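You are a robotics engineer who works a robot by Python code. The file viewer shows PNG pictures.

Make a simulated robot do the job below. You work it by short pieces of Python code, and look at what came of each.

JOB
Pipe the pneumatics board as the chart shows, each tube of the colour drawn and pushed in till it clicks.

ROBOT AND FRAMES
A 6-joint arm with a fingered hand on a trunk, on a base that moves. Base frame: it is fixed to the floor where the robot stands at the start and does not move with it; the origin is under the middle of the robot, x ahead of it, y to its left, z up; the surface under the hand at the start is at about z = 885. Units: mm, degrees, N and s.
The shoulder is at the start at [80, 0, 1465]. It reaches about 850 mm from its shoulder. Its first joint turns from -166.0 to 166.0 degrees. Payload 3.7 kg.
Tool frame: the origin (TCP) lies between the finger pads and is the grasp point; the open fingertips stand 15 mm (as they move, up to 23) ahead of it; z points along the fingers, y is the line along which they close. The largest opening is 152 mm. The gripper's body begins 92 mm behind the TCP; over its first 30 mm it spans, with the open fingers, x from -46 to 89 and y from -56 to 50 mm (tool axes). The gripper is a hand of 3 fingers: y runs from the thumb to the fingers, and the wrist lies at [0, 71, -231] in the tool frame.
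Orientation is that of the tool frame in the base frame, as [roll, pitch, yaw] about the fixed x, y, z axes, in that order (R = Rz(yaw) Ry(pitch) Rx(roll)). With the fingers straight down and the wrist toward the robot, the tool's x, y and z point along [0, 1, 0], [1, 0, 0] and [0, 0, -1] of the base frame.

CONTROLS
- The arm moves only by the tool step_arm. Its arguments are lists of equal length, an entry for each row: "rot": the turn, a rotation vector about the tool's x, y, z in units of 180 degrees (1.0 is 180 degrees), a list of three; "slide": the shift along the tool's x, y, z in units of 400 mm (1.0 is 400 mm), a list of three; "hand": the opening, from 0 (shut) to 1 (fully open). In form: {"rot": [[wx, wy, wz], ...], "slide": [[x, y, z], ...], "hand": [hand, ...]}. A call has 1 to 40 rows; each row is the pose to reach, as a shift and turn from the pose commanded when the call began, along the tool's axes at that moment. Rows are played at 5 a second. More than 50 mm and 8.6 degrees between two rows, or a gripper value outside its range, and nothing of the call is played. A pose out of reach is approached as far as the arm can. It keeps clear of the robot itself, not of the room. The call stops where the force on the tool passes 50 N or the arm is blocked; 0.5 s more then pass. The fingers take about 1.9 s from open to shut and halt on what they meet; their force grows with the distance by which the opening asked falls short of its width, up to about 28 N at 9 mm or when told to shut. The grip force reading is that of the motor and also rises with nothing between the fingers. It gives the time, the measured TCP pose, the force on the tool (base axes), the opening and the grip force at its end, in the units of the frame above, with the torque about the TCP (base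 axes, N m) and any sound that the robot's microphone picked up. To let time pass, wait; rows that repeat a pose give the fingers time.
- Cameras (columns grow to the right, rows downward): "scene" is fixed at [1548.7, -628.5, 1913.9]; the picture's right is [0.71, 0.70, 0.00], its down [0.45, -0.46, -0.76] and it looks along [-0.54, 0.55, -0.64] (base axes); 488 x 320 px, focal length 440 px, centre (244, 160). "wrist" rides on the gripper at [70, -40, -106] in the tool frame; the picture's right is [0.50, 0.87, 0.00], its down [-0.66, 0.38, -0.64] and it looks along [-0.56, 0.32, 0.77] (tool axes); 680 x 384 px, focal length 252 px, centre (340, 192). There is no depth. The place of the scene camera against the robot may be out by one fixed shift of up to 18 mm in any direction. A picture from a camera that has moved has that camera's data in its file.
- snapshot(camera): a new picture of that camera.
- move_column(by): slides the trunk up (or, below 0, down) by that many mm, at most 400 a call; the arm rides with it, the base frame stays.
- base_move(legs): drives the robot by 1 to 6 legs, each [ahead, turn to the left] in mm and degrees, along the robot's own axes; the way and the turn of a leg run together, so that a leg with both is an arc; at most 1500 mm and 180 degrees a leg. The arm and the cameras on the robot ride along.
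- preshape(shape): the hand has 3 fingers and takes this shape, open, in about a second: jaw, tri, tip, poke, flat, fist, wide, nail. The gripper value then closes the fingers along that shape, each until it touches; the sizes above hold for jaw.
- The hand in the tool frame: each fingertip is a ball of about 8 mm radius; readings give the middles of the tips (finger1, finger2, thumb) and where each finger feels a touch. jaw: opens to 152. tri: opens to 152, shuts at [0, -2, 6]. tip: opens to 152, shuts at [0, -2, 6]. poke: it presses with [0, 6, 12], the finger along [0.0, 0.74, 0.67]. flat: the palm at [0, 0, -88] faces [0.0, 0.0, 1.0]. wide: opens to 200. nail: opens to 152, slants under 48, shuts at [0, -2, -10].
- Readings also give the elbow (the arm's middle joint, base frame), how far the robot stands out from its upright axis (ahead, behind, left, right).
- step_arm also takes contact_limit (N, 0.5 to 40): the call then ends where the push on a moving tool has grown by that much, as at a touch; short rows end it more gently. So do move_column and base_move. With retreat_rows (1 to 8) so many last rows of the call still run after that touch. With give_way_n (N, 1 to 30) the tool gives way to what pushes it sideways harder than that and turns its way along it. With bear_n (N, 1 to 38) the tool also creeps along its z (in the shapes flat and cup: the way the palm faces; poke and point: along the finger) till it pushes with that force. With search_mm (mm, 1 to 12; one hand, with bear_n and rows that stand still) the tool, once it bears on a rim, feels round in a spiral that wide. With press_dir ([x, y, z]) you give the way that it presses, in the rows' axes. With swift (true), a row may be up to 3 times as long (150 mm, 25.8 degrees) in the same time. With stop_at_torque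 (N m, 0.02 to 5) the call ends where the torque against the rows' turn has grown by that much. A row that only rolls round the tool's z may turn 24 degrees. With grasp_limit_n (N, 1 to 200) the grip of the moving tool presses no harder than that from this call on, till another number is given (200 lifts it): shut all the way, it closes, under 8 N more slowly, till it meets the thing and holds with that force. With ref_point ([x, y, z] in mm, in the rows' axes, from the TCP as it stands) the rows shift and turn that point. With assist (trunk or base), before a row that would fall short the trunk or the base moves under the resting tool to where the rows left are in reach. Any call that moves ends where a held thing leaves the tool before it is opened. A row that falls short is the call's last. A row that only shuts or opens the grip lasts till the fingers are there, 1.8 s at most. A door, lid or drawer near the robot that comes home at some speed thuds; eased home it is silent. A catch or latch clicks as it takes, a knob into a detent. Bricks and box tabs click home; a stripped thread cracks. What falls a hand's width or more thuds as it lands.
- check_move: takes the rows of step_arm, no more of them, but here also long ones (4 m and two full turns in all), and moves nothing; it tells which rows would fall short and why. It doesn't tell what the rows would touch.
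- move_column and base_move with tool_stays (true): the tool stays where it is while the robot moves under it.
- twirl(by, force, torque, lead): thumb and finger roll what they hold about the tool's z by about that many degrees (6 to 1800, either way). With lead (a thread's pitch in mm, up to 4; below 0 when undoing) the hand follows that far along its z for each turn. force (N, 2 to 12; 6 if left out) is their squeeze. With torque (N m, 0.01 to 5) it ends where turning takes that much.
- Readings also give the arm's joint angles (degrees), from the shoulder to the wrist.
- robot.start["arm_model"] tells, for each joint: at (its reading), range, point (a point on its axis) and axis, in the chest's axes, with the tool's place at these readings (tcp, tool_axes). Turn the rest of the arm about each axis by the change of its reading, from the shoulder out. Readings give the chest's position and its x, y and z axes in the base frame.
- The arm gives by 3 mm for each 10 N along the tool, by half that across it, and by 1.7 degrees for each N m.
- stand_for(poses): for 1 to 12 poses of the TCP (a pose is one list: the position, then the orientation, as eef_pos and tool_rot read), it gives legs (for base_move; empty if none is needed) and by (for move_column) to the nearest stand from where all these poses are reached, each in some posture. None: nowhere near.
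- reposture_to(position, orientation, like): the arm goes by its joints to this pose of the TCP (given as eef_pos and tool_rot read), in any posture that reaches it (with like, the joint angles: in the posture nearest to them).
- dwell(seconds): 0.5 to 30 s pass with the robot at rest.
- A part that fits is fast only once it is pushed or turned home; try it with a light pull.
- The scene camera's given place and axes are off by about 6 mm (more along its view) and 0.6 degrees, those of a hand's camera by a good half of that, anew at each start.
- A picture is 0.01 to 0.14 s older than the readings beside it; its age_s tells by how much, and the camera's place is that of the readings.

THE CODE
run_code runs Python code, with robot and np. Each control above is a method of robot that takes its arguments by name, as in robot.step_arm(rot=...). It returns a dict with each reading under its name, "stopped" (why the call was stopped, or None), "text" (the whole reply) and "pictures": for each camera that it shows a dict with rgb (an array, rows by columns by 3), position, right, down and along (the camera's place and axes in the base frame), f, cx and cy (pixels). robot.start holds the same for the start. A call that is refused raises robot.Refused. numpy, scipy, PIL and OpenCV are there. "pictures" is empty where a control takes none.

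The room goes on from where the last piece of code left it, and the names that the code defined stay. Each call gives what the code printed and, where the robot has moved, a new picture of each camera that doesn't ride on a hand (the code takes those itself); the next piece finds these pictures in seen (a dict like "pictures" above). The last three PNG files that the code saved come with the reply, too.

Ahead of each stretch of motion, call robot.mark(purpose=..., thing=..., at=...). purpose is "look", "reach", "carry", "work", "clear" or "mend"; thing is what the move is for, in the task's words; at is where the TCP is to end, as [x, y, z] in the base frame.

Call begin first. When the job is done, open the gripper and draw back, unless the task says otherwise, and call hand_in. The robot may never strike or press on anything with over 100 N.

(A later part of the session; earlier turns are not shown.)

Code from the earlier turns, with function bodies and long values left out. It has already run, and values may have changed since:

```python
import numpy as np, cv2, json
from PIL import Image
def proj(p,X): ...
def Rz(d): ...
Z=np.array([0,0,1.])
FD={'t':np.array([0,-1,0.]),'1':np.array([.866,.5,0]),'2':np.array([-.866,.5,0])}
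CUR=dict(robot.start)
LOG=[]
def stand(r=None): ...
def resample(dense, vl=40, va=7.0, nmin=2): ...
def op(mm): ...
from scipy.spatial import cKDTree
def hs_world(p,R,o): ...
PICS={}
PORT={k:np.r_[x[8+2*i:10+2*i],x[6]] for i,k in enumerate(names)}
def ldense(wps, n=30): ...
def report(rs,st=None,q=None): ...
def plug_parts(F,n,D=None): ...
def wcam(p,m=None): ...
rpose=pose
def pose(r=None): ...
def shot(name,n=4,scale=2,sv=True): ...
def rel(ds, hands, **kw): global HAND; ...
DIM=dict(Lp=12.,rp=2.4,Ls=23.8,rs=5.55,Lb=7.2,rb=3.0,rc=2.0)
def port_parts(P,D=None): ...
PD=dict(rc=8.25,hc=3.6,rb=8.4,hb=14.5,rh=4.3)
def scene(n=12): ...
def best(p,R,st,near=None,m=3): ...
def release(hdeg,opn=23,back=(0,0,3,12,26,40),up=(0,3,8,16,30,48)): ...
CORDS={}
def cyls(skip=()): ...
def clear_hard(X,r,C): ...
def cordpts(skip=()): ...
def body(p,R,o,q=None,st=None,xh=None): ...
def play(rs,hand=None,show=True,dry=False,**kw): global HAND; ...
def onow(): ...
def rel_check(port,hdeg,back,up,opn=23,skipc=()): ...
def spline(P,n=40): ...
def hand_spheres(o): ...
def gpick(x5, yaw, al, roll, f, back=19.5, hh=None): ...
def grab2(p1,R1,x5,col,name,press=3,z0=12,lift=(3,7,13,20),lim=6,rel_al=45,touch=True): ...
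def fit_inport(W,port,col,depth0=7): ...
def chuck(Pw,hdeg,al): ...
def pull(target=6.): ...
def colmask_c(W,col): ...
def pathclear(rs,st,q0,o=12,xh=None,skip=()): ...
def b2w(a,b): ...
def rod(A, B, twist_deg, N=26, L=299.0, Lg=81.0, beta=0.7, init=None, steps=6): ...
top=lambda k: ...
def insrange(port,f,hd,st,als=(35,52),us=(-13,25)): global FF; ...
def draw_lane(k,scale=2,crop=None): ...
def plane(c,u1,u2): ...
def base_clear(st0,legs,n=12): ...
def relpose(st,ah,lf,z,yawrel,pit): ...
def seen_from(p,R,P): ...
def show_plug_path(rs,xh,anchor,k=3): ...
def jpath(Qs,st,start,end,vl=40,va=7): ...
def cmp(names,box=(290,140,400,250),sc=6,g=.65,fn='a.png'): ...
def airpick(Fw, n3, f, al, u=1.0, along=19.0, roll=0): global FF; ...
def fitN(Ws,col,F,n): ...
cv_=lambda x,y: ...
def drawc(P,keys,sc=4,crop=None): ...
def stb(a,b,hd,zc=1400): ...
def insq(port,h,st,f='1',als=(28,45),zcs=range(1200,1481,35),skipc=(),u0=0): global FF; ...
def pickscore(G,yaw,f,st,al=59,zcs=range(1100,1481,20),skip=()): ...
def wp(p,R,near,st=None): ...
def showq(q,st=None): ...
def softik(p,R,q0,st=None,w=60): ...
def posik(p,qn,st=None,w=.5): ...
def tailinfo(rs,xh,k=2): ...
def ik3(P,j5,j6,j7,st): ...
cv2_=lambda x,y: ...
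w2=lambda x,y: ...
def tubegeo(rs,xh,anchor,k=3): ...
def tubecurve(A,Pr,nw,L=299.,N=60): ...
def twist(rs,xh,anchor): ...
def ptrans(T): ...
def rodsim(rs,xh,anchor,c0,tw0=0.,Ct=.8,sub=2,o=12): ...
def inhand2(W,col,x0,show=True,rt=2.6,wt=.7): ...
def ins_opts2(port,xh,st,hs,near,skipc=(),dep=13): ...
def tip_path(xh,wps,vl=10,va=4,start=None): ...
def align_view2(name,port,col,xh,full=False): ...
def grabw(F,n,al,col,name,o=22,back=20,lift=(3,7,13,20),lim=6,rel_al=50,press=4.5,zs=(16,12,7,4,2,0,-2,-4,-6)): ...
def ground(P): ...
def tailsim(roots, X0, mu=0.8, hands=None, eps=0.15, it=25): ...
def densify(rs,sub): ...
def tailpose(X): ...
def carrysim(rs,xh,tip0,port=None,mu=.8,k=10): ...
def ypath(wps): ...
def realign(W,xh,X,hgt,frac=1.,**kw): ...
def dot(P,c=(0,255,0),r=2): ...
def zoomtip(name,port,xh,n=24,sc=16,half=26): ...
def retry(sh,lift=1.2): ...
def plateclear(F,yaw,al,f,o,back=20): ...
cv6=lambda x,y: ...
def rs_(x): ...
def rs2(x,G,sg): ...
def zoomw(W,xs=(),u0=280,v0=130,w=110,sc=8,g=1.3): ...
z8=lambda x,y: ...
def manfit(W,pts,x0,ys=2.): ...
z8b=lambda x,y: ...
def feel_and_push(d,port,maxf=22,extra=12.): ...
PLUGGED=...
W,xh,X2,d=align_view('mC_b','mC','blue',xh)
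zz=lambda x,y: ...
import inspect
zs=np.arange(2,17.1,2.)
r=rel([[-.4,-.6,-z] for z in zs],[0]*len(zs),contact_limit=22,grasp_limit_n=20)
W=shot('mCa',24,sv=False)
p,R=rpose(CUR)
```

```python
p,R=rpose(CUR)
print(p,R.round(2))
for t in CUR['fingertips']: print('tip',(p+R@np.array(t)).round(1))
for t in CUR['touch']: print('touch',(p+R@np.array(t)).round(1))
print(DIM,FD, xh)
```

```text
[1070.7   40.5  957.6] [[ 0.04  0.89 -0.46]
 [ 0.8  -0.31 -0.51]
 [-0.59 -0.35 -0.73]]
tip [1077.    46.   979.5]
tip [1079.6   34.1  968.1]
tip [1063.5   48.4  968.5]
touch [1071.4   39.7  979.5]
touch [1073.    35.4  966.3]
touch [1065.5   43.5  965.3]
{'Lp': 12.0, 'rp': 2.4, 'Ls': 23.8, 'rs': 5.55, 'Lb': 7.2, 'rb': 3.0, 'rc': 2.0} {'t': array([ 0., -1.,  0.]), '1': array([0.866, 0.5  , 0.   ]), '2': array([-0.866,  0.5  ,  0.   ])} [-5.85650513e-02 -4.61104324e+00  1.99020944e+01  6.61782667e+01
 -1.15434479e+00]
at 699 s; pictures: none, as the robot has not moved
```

```python
W,X3=zoomtip('mCb','mC',np.array([0,-3,22,47,0.]),n=32)
print(W['tp'],CUR['eef_pos'])
for l in LOG[-14:]:
    print(l['clock'],l['eef_pos'],l['tool_rot'],l['ft_force'],l['moment'],l['opening'],l.get('heard'),l['fingertips'],l.get('touch'))
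```

```text
[1072.51467264   42.48490865  942.53851948] 0.21972934266177566
[1071.40538995   41.30367767  957.05197823] [1070.7, 40.5, 957.6]
672.4 [896.3, 252.8, 1023.0] [-159.8, 32.3, 167.1] [0.3, 0.2, -0.3] [-0.02, 0.01, 0.01] 21.5 None [[15.8, 9.2, -10.9], [-17.4, 9.9, -10.1], [-0.2, -18.9, -9.9]] None
675.1 [974.4, 406.2, 912.0] [163.5, -26.7, 127.1] [1.0, -0.4, 0.3] [0.0, -0.01, 0.0] 21.2 None [[15.7, 8.7, -9.7], [-17.4, 9.9, -10.1], [-0.2, -18.9, -9.9]] None
677.2 [975.7, 406.8, 891.2] [163.5, -26.4, 129.1] [-0.6, -1.2, 0.2] [-0.05, 0.0, -0.01] 21.8 None [[15.7, 8.7, -9.7], [-15.3, 9.3, -10.4], [-0.2, -18.9, -9.9]] [None, [-40.7, 18.5, -8.1], None]
678.4 [974.5, 405.4, 891.5] [163.3, -26.4, 129.3] [0.8, 0.3, 9.9] [-0.2, -0.27, 0.03] 12.8 None [[10.3, 5.2, -12.1], [-12.6, 7.4, -10.2], [-0.4, -14.7, -10.0]] [[4.1, 2.6, -5.0], [-35.5, 16.3, -7.6], [-6.0, -9.0, -4.8]]
679.7 [974.5, 406.0, 907.3] [163.4, -26.5, 129.0] [1.1, -0.4, -0.1] [-0.01, 0.01, 0.01] 12.0 None [[11.2, 7.1, -10.4], [-12.6, 7.4, -10.2], [-0.4, -14.7, -10.0]] [[6.1, 3.8, -3.2], [-9.9, -0.1, -4.1], [-5.2, -8.9, -5.0]]
680.6 [974.7, 406.6, 915.8] [163.5, -26.4, 129.0] [0.5, -0.6, -0.4] [-0.02, -0.02, 0.01] 11.3 None [[8.0, 5.1, -12.3], [-12.6, 7.4, -10.2], [-0.4, -14.7, -10.0]] [[3.0, 2.4, -5.0], [-10.0, -0.3, -4.2], [-5.2, -8.6, -3.6]]
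681.7 [974.4, 406.6, 957.9] [163.4, -26.5, 129.0] [0.6, 0.1, 0.3] [0.04, -0.03, -0.02] 11.4 None [[10.1, 5.8, -11.0], [-11.4, 7.2, -11.1], [-0.3, -13.8, -11.1]] [[5.4, 2.7, -3.4], [-10.4, 0.3, -5.2], [-4.1, -8.5, -5.6]]
689.8 [1078.0, 67.4, 1002.1] [-155.3, 41.1, 84.9] [-1.0, 1.1, -0.2] [-0.03, 0.0, 0.07] 9.7 None [[4.0, 2.5, -15.3], [-11.9, 7.5, -10.3], [-1.2, -13.7, -9.8]] [[-1.0, -0.9, -9.9], [-9.1, -0.4, -5.7], [-4.3, -8.6, -5.8]]
691.1 [1068.1, 40.5, 984.2] [-144.0, 44.6, 93.6] [-0.2, -0.1, -0.6] [-0.06, 0.01, 0.02] 6.8 None [[2.9, 2.2, -15.3], [-11.9, 7.5, -10.3], [-1.2, -13.7, -9.8]] [None, [-9.5, 1.1, -5.4], [-3.0, -7.9, -6.0]]
692.3 [1069.3, 33.3, 969.0] [-143.9, 44.7, 93.6] [0.2, 1.0, 0.0] [0.0, 0.0, 0.0] 5.8 None [[2.8, 2.3, -15.2], [-11.9, 5.9, -9.4], [0.0, -12.9, -9.3]] [[-2.4, -2.3, -8.6], [-9.2, 0.4, -5.0], [-3.3, -8.1, -6.2]]
693.6 [1067.8, 37.1, 965.9] [-144.2, 44.7, 93.6] [1.1, -0.5, 1.0] [0.02, -0.01, 0.01] 4.6 None [[1.9, 0.8, -15.1], [-11.9, 5.9, -9.4], [0.0, -12.9, -9.3]] [None, [-8.9, 0.6, -5.5], [-3.3, -8.7, -5.5]]
695.7 [1068.6, 41.1, 959.7] [-144.2, 44.5, 93.4] [0.6, 0.5, -3.7] [0.01, 0.02, -0.01] 3.3 None [[1.9, 0.8, -15.1], [-10.4, 6.9, -9.8], [-0.2, -12.2, -8.5]] [None, [-9.1, 0.5, -4.7], [-2.8, -7.6, -6.1]]
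697.0 [1070.1, 40.2, 960.7] [-155.2, 35.0, 86.3] [-1.4, -3.0, -1.1] [-0.07, 0.03, 0.01] 3.1 None [[0.6, 1.2, -14.8], [-11.6, 6.8, -7.6], [0.6, -12.1, -7.6]] [None, [-9.5, 1.2, -3.6], [-3.4, -7.5, -5.2]]
699.1 [1070.7, 40.5, 957.6] [-154.3, 36.3, 86.8] [-3.3, -0.3, 20.6] [-0.07, 0.1, -0.01] 0.1 None [[-8.2, -3.8, -21.6], [-10.9, 6.2, -8.5], [-0.4, -12.6, -8.6]] [[-13.6, -6.8, -15.8], [-9.2, 0.6, -4.8], [-2.4, -8.2, -4.7]]
at 699 s; pictures: a.png
```

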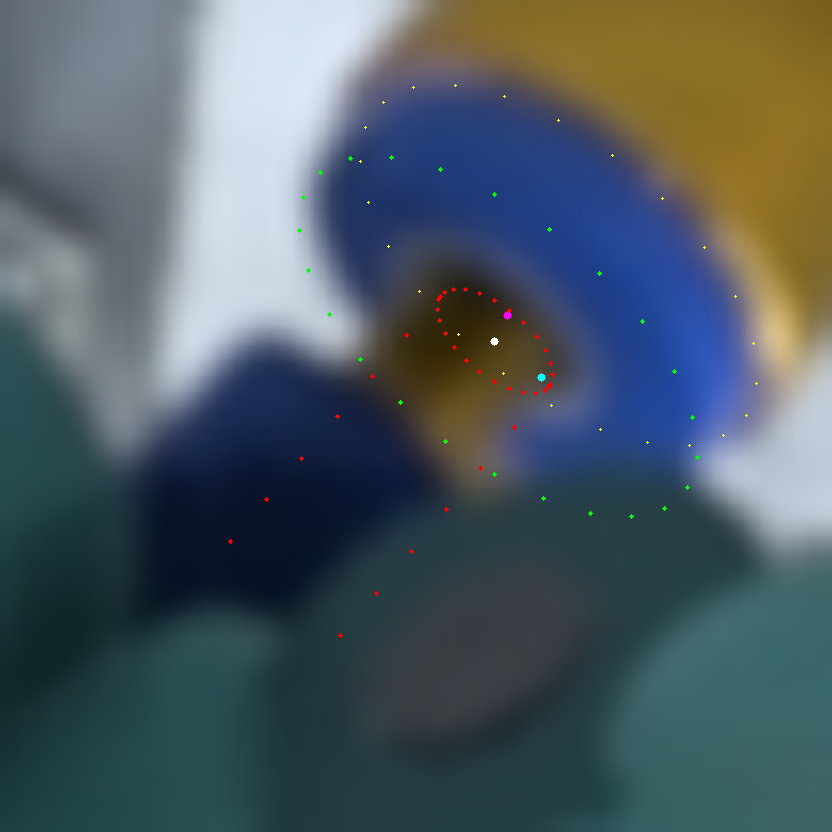

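```python
idx=[i for i,l in enumerate(LOG) if abs(l['eef_pos'][0]-PORT['mB'][0])<45 and abs(l['eef_pos'][1]-PORT['mB'][1])<45 and l['eef_pos'][2]<1020]
print(PORT['mB'],PORT['mC'])
for i in idx:
    l=LOG[i];print(l['clock'],l['eef_pos'],l['tool_rot'],l['ft_force'],l['opening'],l['gripper_force'],l.get('heard'),l['fingertips'],l.get('touch'))
KD=cKDTree(cordpts(('B5',)));C=cyls(skip=('mC',))
for al in (15,22,30):
  for h in (200,215,228,245):
    p_,R_=chuck([1072,42.5,961],h,al);q=best(p_,R_,stand())
    if q is None: print(al,h,None);continue
    X,r_=body(p_-[0,0,7],R_,20,q,stand());c=clear_hard(X,r_,C);k=KD.query(X)[0]-r_
    print(al,h,q.round(),c.min().round(),c.argmin(),k.min().round(),k.argmin())
```

```text
[1076.12139936   -5.9638728   942.58411338] [1070.98737811   42.69936999  942.58411338]
267.8 [1078.6, -8.4, 983.9] [-167.8, 25.7, -1.1] [-0.5, 0.6, 0.8] 6.8 14.3 None [[2.9, 1.4, -12.8], [-13.1, 6.7, -9.2], [0.4, -14.4, -9.5]] [[-3.4, -0.8, -6.5], [-11.0, 1.1, -3.0], [-4.6, -9.2, -1.5]]
269.1 [1080.4, -9.2, 971.0] [-161.4, 31.3, 2.0] [-0.5, -0.4, 0.0] 6.8 14.1 None [[2.9, 1.3, -12.9], [-13.1, 6.7, -9.2], [0.4, -14.4, -9.5]] [[-3.4, -0.7, -5.4], [-10.8, 0.7, -3.3], [-4.6, -9.1, -1.9]]
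270.9 [1080.8, -10.2, 964.6] [-161.4, 31.3, 2.0] [0.2, 0.7, 0.5] 6.8 20.0 None [[2.5, 2.2, -12.6], [-12.9, 7.2, -9.8], [0.4, -14.4, -9.5]] [[-3.2, -1.5, -4.7], [-11.4, 0.6, -3.5], [-5.0, -9.1, -1.5]]
272.4 [1082.4, -10.8, 962.1] [-161.2, 31.2, 1.9] [0.2, 0.4, -0.5] 6.6 19.7 None [[2.5, 2.2, -12.6], [-12.9, 7.2, -9.8], [0.4, -14.4, -9.5]] [[-2.0, -1.0, -5.4], [-10.8, 1.0, -3.3], [-5.3, -9.2, -2.0]]
274.8 [1082.6, -9.9, 956.4] [-161.0, 31.4, 2.1] [0.4, 1.8, 0.9] 6.5 19.8 None [[2.5, 2.2, -12.6], [-12.9, 7.2, -9.8], [0.4, -14.4, -9.5]] [[-1.5, -1.3, -4.9], [-11.8, 1.6, -3.3], [-5.4, -8.5, -2.8]]
276.7 [1084.2, -11.5, 942.1] [-161.6, 31.4, 1.7] [3.4, -3.2, 1.5] 0.1 14.7 None [[5.3, 2.4, -8.7], [-8.2, 5.5, -7.3], [-0.7, -9.5, -8.4]] [None, [-6.8, 1.1, -7.1], None]
278.2 [1088.3, -12.4, 954.9] [-161.8, 31.5, 1.7] [-0.4, -0.1, 0.2] 23.3 0.1 None [[17.5, 10.2, -9.3], [-17.6, 10.0, -10.1], [0.7, -21.0, -11.0]] None
279.8 [1072.8, -6.6, 961.9] [-172.3, 12.7, 8.5] [0.2, 0.1, 0.5] 23.5 0.0 None [[18.4, 10.9, -9.7], [-17.6, 10.0, -10.1], [0.7, -21.0, -11.0]] None
281.3 [1075.7, -7.1, 959.3] [-172.4, 12.6, 8.4] [2.5, -0.9, 0.0] 8.2 21.8 None [[12.1, 6.9, -10.0], [-9.2, 5.9, -11.4], [-0.4, -11.3, -10.5]] [[5.8, 4.1, -3.3], [-5.2, 3.4, -9.2], [-0.3, -5.5, -11.0]]
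282.9 [1076.4, -6.3, 958.2] [-172.0, 12.3, 8.6] [2.6, -3.4, 13.1] 9.8 22.5 None [[10.3, 7.1, -11.6], [-9.2, 5.9, -11.4], [-0.4, -11.3, -10.5]] [[6.2, 3.9, -3.6], [-4.8, 3.2, -8.2], [-0.5, -6.2, -11.1]]
283.9 [1075.8, -6.7, 952.6] [-171.9, 12.4, 8.4] [0.7, -2.1, 16.5] 10.2 22.2 snap [[11.2, 6.2, -11.8], [-9.2, 5.9, -11.4], [-0.4, -11.3, -10.5]] [[6.2, 3.9, -4.0], [-4.9, 2.4, -7.9], [-1.0, -6.3, -10.2]]
284.9 [1076.0, -5.7, 953.9] [-172.3, 12.6, 8.6] [1.2, -0.3, 2.9] 9.7 21.5 None [[11.5, 6.4, -10.1], [-9.2, 5.9, -11.4], [-0.4, -11.3, -10.5]] [[6.1, 4.7, -3.7], [-6.1, 2.3, -9.0], [-0.4, -6.3, -12.3]]
286.2 [1075.5, -6.3, 954.9] [-172.4, 12.8, 8.5] [2.3, 0.0, 0.2] 8.0 15.4 None [[11.6, 5.5, -10.1], [-9.9, 6.1, -10.2], [0.2, -11.5, -10.1]] [[5.8, 3.9, -2.6], [-6.4, 3.5, -10.2], [-0.7, -5.5, -10.1]]
287.6 [1074.5, -5.8, 961.5] [-172.3, 12.7, 8.5] [1.9, 0.4, 0.6] 6.3 15.6 None [[10.3, 6.2, -11.4], [-9.9, 6.1, -10.2], [-0.2, -11.4, -8.6]] [[4.9, 1.6, -4.6], [-4.3, 2.1, -2.9], [-0.3, -6.5, -2.9]]
290.5 [1075.4, -6.4, 950.3] [-172.4, 12.6, 8.4] [2.7, -0.4, -0.7] 8.6 22.0 None [[10.1, 6.1, -10.2], [-9.8, 6.4, -10.8], [0.4, -12.0, -10.1]] [[5.5, 3.3, -3.1], [-6.3, 1.9, -8.9], [-2.0, -6.8, -11.0]]
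291.6 [1074.9, -6.9, 952.5] [-172.7, 12.6, 8.4] [4.3, 0.4, -8.0] 7.2 21.8 None [[10.1, 6.1, -10.2], [-10.4, 6.6, -9.9], [0.4, -12.0, -10.1]] [[4.1, 3.0, -3.8], [-6.0, 2.4, -11.9], [-0.5, -7.6, -9.9]]
692.3 [1069.3, 33.3, 969.0] [-143.9, 44.7, 93.6] [0.2, 1.0, 0.0] 5.8 12.8 None [[2.8, 2.3, -15.2], [-11.9, 5.9, -9.4], [0.0, -12.9, -9.3]] [[-2.4, -2.3, -8.6], [-9.2, 0.4, -5.0], [-3.3, -8.1, -6.2]]
693.6 [1067.8, 37.1, 965.9] [-144.2, 44.7, 93.6] [1.1, -0.5, 1.0] 4.6 15.1 None [[1.9, 0.8, -15.1], [-11.9, 5.9, -9.4], [0.0, -12.9, -9.3]] [None, [-8.9, 0.6, -5.5], [-3.3, -8.7, -5.5]]
15 200 [ -62.   29.    0.   79.  -51. -106.  -82.] -1.0 21 -3.0 22
15 215 [-61.  24.   0.  87. -49. -97. -94.] -2.0 20 -1.0 21
15 228 [ -60.   20.    0.   93.  -43.  -88. -106.] 3.0 20 8.0 20
15 245 [ -56.   17.    0.   98.  -33.  -78. -122.] 13.0 11 18.0 27
22 200 [ -65.   25.    0.   81.  -56. -104.  -77.] -0.0 20 -5.0 22
22 215 [-63.  20.   0.  91. -52. -93. -89.] 1.0 20 2.0 21
22 228 [ -61.   16.    0.   97.  -46.  -83. -100.] 6.0 20 10.0 20
22 245 [ -56.   12.    0.  102.  -34.  -72. -117.] 10.0 11 21.0 20
30 200 [ -68.   22.    0.   83.  -61. -101.  -71.] 0.0 20 -3.0 21
30 215 [-66.  16.   0.  93. -57. -89. -82.] 3.0 20 6.0 21
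30 228 [-62.  11.   0. 100. -51. -77. -93.] 9.0 20 13.0 20
30 245 [ -56.    7.    0.  105.  -36.  -63. -111.] 8.0 11 24.0 20
at 699 s; pictures: none, as the robot has not moved
```

```python
robot.mark(purpose='mend',thing='blue tube end in port mC',at=[1071,41,961])
r=rel([[0,0,6],[0,0,12],[0,0,15],[0,0,15],[0.5,0.5,15],[0.5,0.5,15]],[0,0,0,op(23),op(23),op(23)])
W=shot('mCc',16,sv=False)
X,Fw,n=fit_inport(W,'mC','blue',depth0=5.5)
Image.fromarray(zoomw(W,u0=270,v0=120,w=130,sc=7)).save('b.png')
print(W['tp'],Fw,n)
```

```text
t 701.1 p [1071.8, 42.1, 959.8] rot [-155.3, 35.1, 86.3] F [0.0, 0.4, 0.4] op 23.7 gf 0.0 stop None
   q [-64.6, 5.0, 0.0, 100.4, -60.0, -68.4, -79.1] base [1422.7, 450.0, -173.4] zc 1407.3 tips [[17.2, 9.4, -10.8], [-17.4, 10.4, -9.5], [-1.5, -20.1, -9.9]] {"joints allow a turn about the tool's z of": [270.0, -60.0], 'stops so far': 1}
 port [1071.9   42.   942.6] depth 4.6 n [ 0.053 -0.078 -0.996]
[1072.62930514   42.64957245  958.92910326] [1071.46431832   42.5754689   949.96159422] [ 0.05320546 -0.07779092 -0.99554897]
at 701 s; pictures: scene, a.png, b.png
```

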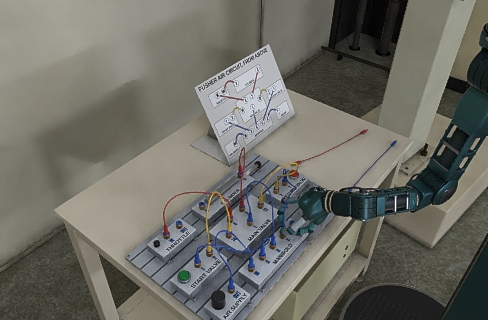

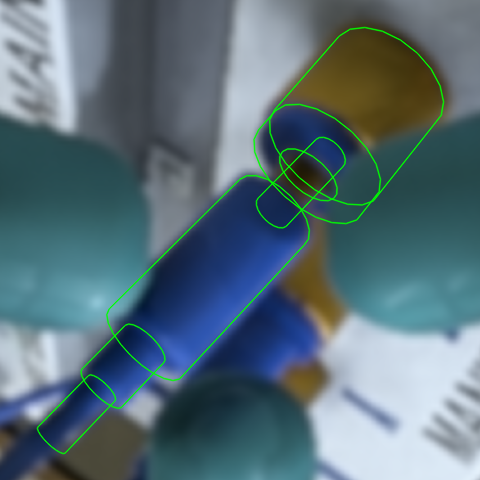

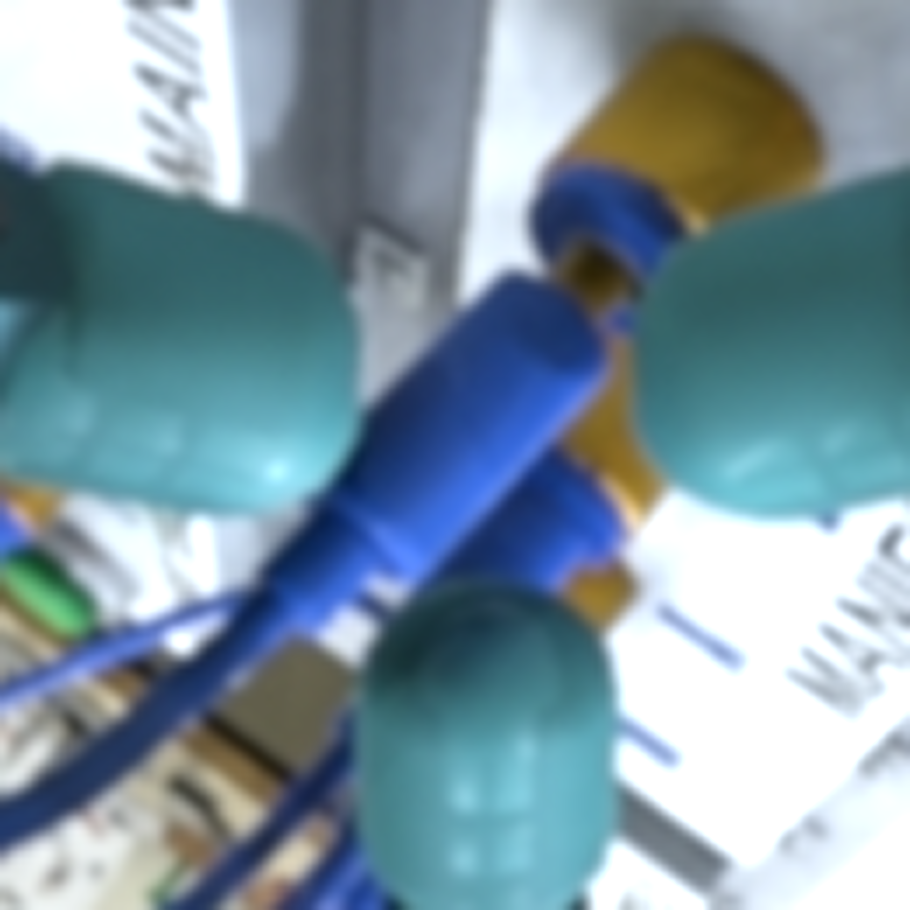

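```python
def plugclr(rs,Fw,n,o=23):
    S=np.array([Fw-n*s for s in np.arange(0,46,1.)]);rr=np.array([5.55 if s<=24 else 3 if s<=31 else 2 for s in np.arange(0,46,1.)]);out=[]
    for p,R in rs:
        X_,r_=hs_world(p,R,o);d=np.linalg.norm(X_[:,None]-S[None],axis=2)-r_[:,None]-rr[None];out.append(round(d.min(),1))
    return out
Pw=np.array([1071.7,42.3,960.3])
for h,al in ((243,15),(240,18),(236,18)):
    p_,R_=chuck(Pw,h,al);rs=resample(ldense([pose(),(p_,R_)]),10,5);report(rs)
    print(p_.round(1),plugclr(rs,Fw,n))
    cl=[]
    for pp,RR in rs+[(p_-[0,0,8],R_)]:
        q=best(pp,RR,stand());X_,r_=body(pp,RR,23,q,stand());cl.append((round(clear_hard(X_,r_,C).min()),round((KD.query(X_)[0]-r_).min())))
    print(cl)
```

```text
rows 8 err 0.0 margin 36.0 J4min 98.0 |J6|min 69.0 dq 7 elbow z 1070 chart 348 qend [ -56.   17.    0.   98.  -35.  -79. -120.]
[1071.2   41.4  956.4] [np.float64(0.7), np.float64(0.9), np.float64(1.3), np.float64(1.9), np.float64(2.6), np.float64(3.4), np.float64(4.1), np.float64(4.4)]
[(12, 20), (14, 19), (17, 19), (16, 19), (15, 18), (15, 18), (14, 17), (14, 17), (12, 17)]
rows 7 err 0.0 margin 36.0 J4min 99.0 |J6|min 69.0 dq 7 elbow z 1071 chart 348 qend [ -57.   16.    0.   99.  -37.  -79. -115.]
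[1071.1   41.2  956.5] [np.float64(0.8), np.float64(1.0), np.float64(1.5), np.float64(2.2), np.float64(3.0), np.float64(3.7), np.float64(4.0)]
[(12, 20), (15, 19), (16, 18), (15, 18), (14, 17), (14, 17), (13, 16), (11, 16)]
rows 7 err 0.0 margin 34.0 J4min 98.0 |J6|min 70.0 dq 7 elbow z 1071 chart 347 qend [ -58.   16.    0.   98.  -40.  -81. -111.]
[1071.    41.3  956.5] [np.float64(0.8), np.float64(1.1), np.float64(1.5), np.float64(2.2), np.float64(3.0), np.float64(3.6), np.float64(3.9)]
[(12, 20), (15, 18), (15, 17), (14, 16), (12, 15), (11, 14), (11, 14), (8, 13)]
at 701 s; pictures: none, as the robot has not moved
```

```python
p_,R_=chuck(Pw,243,15);rs=resample(ldense([pose(),(p_,R_)]),10,5)
robot.mark(purpose='mend',thing='blue tube end in port mC',at=p_.tolist())
r=play(rs,op(23),contact_limit=5)
W=shot('mCd',16,sv=False)
X,Fw,n=fit_inport(W,'mC','blue',depth0=4.6)
Image.fromarray(zoomw(W,u0=270,v0=120,w=130,sc=7)).save('b.png')
print(W['tp'],Fw,n,'port in tool',W['tR'].T@(X+Z*17.7-W['tp']))
```

```text
rows 8 err 0.0 margin 36.0 J4min 98.0 |J6|min 69.0 dq 7 elbow z 1070 chart 348 qend [ -56.   17.    0.   98.  -35.  -79. -120.]
t 703.2 p [1070.1, 41.0, 958.1] rot [-172.3, 13.1, 94.1] F [-0.5, 0.2, -0.6] op 23.6 gf 0.0 stop None
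   q [-56.6, 17.7, 0.0, 96.9, -34.4, -78.8, -119.9] base [1422.7, 450.0, -173.4] zc 1407.3 tips [[17.2, 9.4, -10.8], [-17.4, 10.4, -9.5], [-1.5, -20.1, -9.9]] {"joints allow a turn about the tool's z of": [60.0, -40.0], 'stops so far': 1}
 port [1071.3   41.4  942.3] depth 5.7 n [ 0.067  0.012 -0.998]
[1070.63473626   40.6790293   956.90468595] [1070.8546781    41.35502339  948.55599394] [ 0.06673337  0.0124081  -0.99769369] port in tool [-2.93518134e-03  2.52973093e-01 -3.22494742e+00]
at 704 s; pictures: scene, a.png, b.png
```

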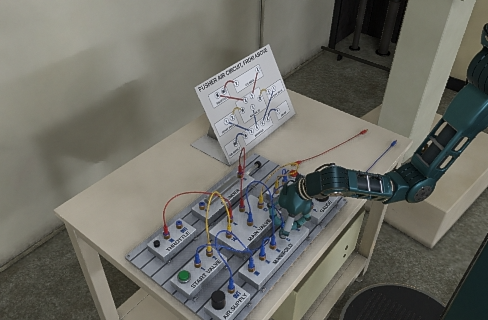

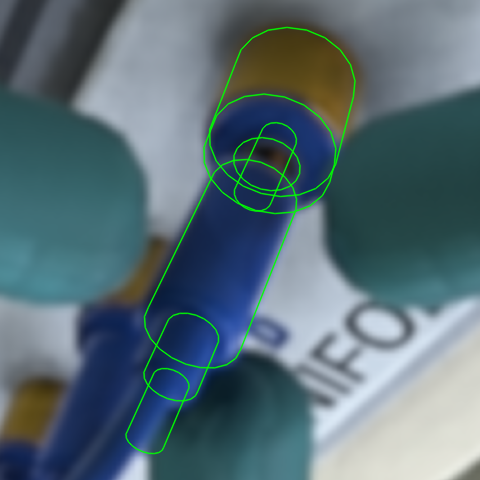

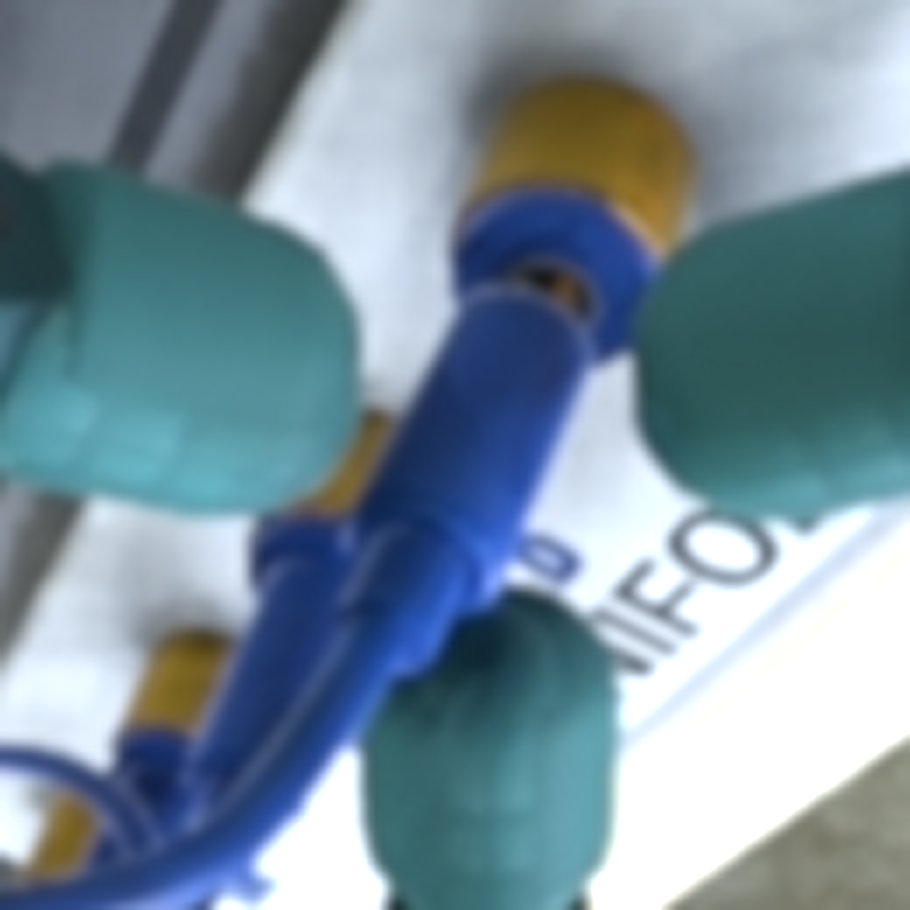

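```python
robot.mark(purpose='work',thing='blue tube end into port mC',at=(pose()[0]-[0,0,8]).tolist())
r=rel([[0.2,0.3,0]]*2,[0,0],grasp_limit_n=22)
print(pose()[0])
if r.get('touch') and all(t is not None for t in r['touch']):
    zs=np.arange(2,18.1,2.)
    r=rel([[0,0,-z] for z in zs],[0]*len(zs),contact_limit=24)
    print(r.get('heard'),pose()[0])
```

```text
t 708.8 p [1071.6, 42.0, 956.8] rot [-172.3, 13.0, 94.1] F [2.3, 1.7, 0.7] op 9.2 gf 17.8 stop None
   q [-56.6, 17.6, 0.0, 96.9, -34.4, -78.9, -119.8] base [1422.7, 450.0, -173.4] zc 1407.3 tips [[9.6, 5.5, -10.2], [-11.1, 6.0, -10.0], [0.8, -13.9, -9.9]] {'touch': [[4.3, 1.4, -2.9], [-7.5, 1.2, -8.6], [-1.0, -9.4, -11.2]], "joints allow a turn about the tool's z of": [60.0, -40.0], 'stops so far': 1}
[1070.88030611   42.53242922  956.84638899]
t 710.9 p [1070.6, 42.2, 949.1] rot [-171.9, 13.4, 94.1] F [5.9, 5.2, 16.3] op 9.7 gf 22.3 stop None
   q [-56.7, 17.1, 0.0, 95.3, -34.8, -76.7, -118.3] base [1422.7, 450.0, -173.4] zc 1407.7 tips [[9.3, 4.7, -12.3], [-10.7, 6.4, -10.8], [0.0, -14.1, -11.0]] {'touch': [[4.1, 1.2, -5.6], [-7.4, 0.5, -7.5], [-0.4, -8.0, -9.4]], "joints allow a turn about the tool's z of": [70.0, -40.0], 'heard': 'snap', 'stops so far': 1}
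snap [1071.42871366   42.47200144  948.37309574]
at 711 s; pictures: scene
```

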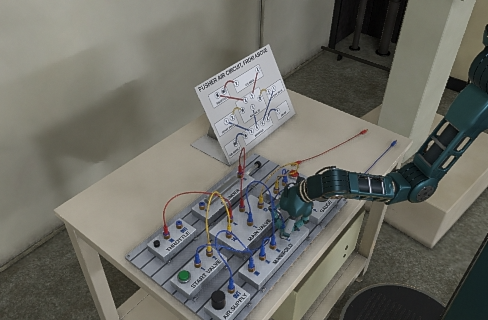

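```python
ok=pull(5.)
W=shot('mCe',12,sv=False)
Image.fromarray(np.clip(W['rgb'].astype(float)*1.2,0,255).astype(np.uint8)).resize((1360,768)).save('b.png')
print(ok,pose()[0])
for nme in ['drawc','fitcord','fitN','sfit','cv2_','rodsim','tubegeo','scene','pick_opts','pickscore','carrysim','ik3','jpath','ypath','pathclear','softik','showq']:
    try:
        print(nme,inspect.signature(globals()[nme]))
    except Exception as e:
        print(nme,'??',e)
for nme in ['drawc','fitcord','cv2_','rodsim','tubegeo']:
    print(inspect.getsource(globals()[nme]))
print(CORDS.keys())
```

```text
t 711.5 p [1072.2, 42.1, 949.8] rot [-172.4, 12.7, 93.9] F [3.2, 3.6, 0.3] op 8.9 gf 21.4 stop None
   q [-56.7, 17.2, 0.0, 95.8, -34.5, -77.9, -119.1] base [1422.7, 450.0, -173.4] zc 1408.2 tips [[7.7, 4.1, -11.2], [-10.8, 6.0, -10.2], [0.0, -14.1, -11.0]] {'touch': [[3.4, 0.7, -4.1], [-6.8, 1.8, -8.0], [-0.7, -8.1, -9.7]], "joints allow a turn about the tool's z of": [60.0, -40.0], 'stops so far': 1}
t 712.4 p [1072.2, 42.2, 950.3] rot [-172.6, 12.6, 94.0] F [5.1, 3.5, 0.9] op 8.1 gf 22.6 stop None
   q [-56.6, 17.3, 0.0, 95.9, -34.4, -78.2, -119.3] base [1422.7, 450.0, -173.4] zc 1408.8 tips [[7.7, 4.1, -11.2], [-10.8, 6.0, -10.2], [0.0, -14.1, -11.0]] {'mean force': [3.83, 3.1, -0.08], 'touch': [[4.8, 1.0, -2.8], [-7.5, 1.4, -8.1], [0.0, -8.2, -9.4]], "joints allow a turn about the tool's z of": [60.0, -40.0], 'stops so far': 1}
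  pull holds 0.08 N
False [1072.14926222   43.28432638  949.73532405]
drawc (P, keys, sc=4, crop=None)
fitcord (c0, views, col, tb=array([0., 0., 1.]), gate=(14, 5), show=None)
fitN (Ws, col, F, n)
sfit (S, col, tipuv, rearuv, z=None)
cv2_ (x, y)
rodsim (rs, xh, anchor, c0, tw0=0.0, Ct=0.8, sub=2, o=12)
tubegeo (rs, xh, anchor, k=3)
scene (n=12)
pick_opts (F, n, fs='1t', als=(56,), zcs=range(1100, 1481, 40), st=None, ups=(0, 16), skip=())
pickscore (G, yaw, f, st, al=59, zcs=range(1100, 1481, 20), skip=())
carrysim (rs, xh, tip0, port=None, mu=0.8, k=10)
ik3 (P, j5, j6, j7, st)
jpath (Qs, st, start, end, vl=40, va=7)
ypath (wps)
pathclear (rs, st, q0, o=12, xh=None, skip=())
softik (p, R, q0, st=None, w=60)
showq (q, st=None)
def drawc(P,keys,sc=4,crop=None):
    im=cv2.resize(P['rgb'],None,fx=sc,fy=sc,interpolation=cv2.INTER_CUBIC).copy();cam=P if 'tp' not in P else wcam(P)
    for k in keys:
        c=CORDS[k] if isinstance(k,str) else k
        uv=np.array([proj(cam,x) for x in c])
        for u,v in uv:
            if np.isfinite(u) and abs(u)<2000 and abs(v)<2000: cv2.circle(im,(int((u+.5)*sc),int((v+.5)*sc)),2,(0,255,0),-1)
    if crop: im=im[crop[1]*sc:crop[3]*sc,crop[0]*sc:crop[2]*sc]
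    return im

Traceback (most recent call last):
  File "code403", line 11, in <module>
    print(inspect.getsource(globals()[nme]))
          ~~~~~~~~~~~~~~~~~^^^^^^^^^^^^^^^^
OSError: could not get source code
at 712 s; pictures: scene, b.png
```

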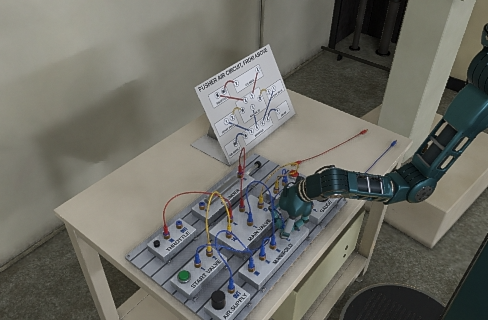

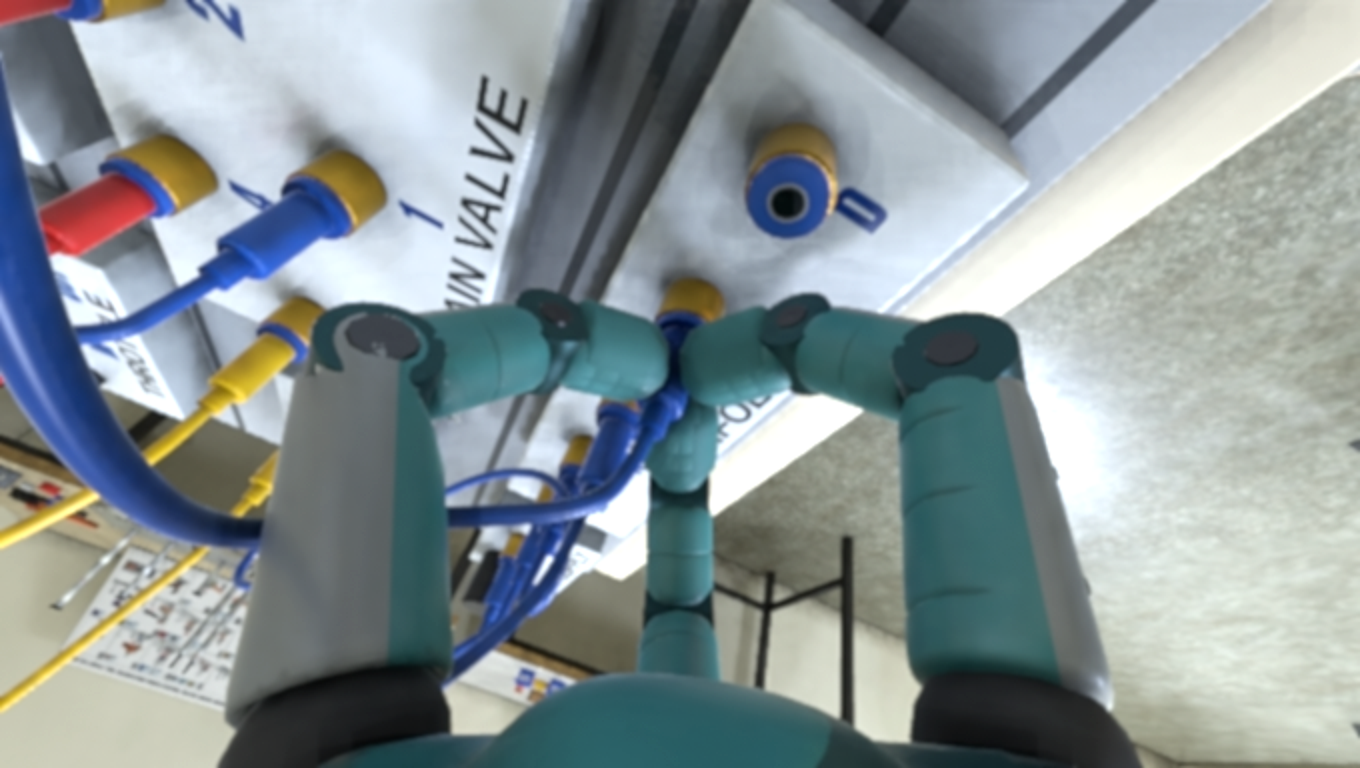

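```python
r=rel([[.7,.6,2.5],[1.2,1.,5.],[1.2,1.,5.],[1.2,1.,5.]],[0]*4)
print(r['mean force'],pose()[0])
```

```text
t 713.4 p [1073.4, 44.8, 953.3] rot [-172.6, 12.5, 93.9] F [2.2, 2.9, -0.4] op 5.4 gf 22.0 stop None
   q [-56.6, 17.3, 0.0, 96.9, -34.3, -79.0, -119.9] base [1422.7, 450.0, -173.4] zc 1409.3 tips [[7.3, 4.0, -11.1], [-11.1, 6.0, -9.2], [0.5, -12.6, -8.3]] {'mean force': [2.28, 2.12, -2.33], 'touch': [[2.6, 0.3, -2.8], [-7.9, 2.6, -5.9], [-2.3, -8.0, -9.1]], "joints allow a turn about the tool's z of": [60.0, -40.0], 'stops so far': 1}
[2.28, 2.12, -2.33] [1071.96869804   44.63026825  952.52546252]
at 713 s; pictures: scene
```

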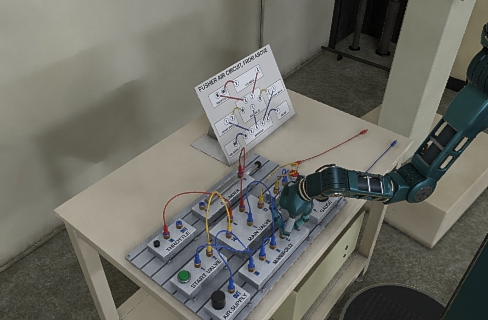

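```python
W2=shot('mCf',24,sv=False)
ims=[]
for Wk in (PICS['mCe'],W2):
    cam=wcam(Wk);u0,v0,w,sc=300,130,90,9
    raw=np.clip(cv2.resize(Wk['rgb'][v0:v0+w,u0:u0+w].astype(np.float32),None,fx=sc,fy=sc,interpolation=cv2.INTER_CUBIC)*1.5,0,255).astype(np.uint8).copy()
    P0=np.array([1071.5,41.9,942.5])
    for Q in list(port_parts(P0))+list(plug_parts(P0,-Z)):
        uv=np.array([proj(cam,x) for x in Q]);hh=cv2.convexHull(((uv-[u0,v0]+.5)*sc).astype(np.int32));cv2.polylines(raw,[hh],True,(0,255,0),1)
    ims.append(raw)
Image.fromarray(np.hstack(ims)).save('a.png')
p,R=pose()
for t in CUR['fingertips']: print('tip',(p+R@np.array(t)).round(1))
for t in CUR['touch']: print('touch',(p+R@np.array(t)).round(1))
```

```text
tip [1076.7   54.4  961.2]
tip [1079.7   36.1  963.1]
tip [1060.4   46.5  962. ]
touch [1072.4   47.8  954.6]
touch [1075.7   38.4  959.6]
touch [1065.2   44.1  962.8]
at 713 s; pictures: a.png
```

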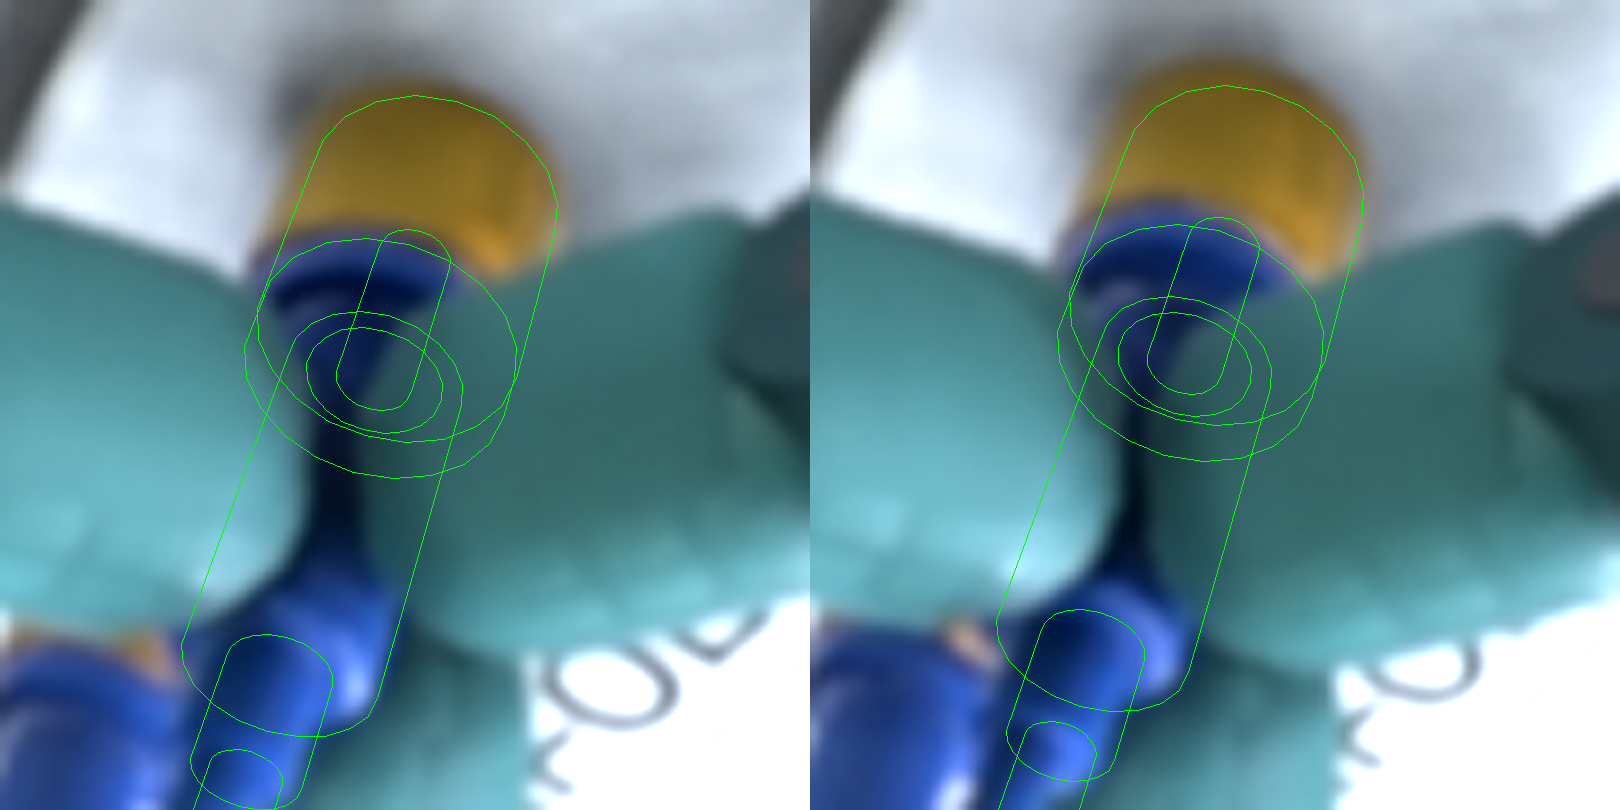

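```python
PLUGGED|={'mC'}
bk=(0,0,5,16,32,50,68);up=(0,1.5,3,6,11,20,36)
rel_check('mC',238,bk,up,opn=24,skipc=('B5',))
p,R=pose();Fw=np.array([1071.5,42,942.6])
h=Rz(238)@[1,0,0]
print(plugclr([(p-h*b+Z*(u-1.5),R) for b,u in zip(np.interp(np.arange(1,6,.25),range(7),bk),np.interp(np.arange(1,6,.25),range(7),up))],Fw,-Z,24))
h=Rz(246)@[1,0,0]
print(plugclr([(p-h*b+Z*(u-1.5),R) for b,u in zip(np.interp(np.arange(1,6,.25),range(7),bk),np.interp(np.arange(1,6,.25),range(7),up))],Fw,-Z,24))
```

```text
[(0, 0, 14, 11, 20, 20), (0, 1.5, 15, 20, 19, 20), (5, 3, 16, 10, 24, 20), (16, 6, 20, 9, 28, 31), (32, 11, 26, 0, 29, 31), (50, 20, 34, 0, 37, 31), (68, 36, 52, 0, 50, 31)]
rows 7 err 0.0 margin 26.0 J4min 97.0 |J6|min 79.0 dq 6 elbow z 1077 chart 345 qend [ -57.    8.    0.  118.  -34.  -89. -126.]
[np.float64(4.1), np.float64(3.9), np.float64(3.8), np.float64(3.8), np.float64(3.9), np.float64(4.4), np.float64(5.1), np.float64(6.0), np.float64(7.3), np.float64(9.7), np.float64(12.5), np.float64(15.7), np.float64(19.1), np.float64(23.4), np.float64(27.8), np.float64(32.4), np.float64(36.4), np.float64(40.4), np.float64(44.7), np.float64(49.3)]
[np.float64(4.1), np.float64(3.8), np.float64(3.5), np.float64(3.3), np.float64(3.2), np.float64(3.4), np.float64(4.0), np.float64(5.1), np.float64(6.5), np.float64(9.1), np.float64(12.1), np.float64(15.5), np.float64(19.0), np.float64(23.4), np.float64(27.9), np.float64(32.5), np.float64(36.6), np.float64(40.7), np.float64(45.1), np.float64(49.7)]
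at 713 s; pictures: none, as the robot has not moved
```

```python
r=release(238,24,bk,up)
W=shot('mCg',8,sv=False);S=scene()
Image.fromarray(drawc(W,['B5'],sc=2)).save('b.png')
Image.fromarray(drawc(S,['B5'],sc=4,crop=(160,60,440,320))).save('a.png')
print(CORDS.keys(), CORDS['B5'].shape, CORDS['B5'][::8].round())
```

```text
t 715.2 p [1108.0, 102.0, 992.9] rot [-172.2, 13.1, 94.0] F [-0.8, -0.2, 0.4] op 24.6 gf 0.1 stop None
   q [-57.6, 9.0, 0.0, 117.8, -34.3, -89.3, -126.1] base [1422.7, 450.0, -173.4] zc 1409.6 tips [[17.4, 9.7, -10.1], [-19.0, 10.6, -10.0], [-0.2, -21.1, -9.5]] {"joints allow a turn about the tool's z of": [40.0, -40.0], 'stops so far': 1}
dict_keys(['Y1', 'R1', 'B3', 'B2', 'B1', 'R2', 'Y2', 'B5']) (40, 3) [[934. 212. 974.]
 [967. 206. 972.]
 [980. 238. 933.]
 [984. 286. 911.]
 [983. 339. 900.]]
at 715 s; pictures: scene, b.png, a.png
```

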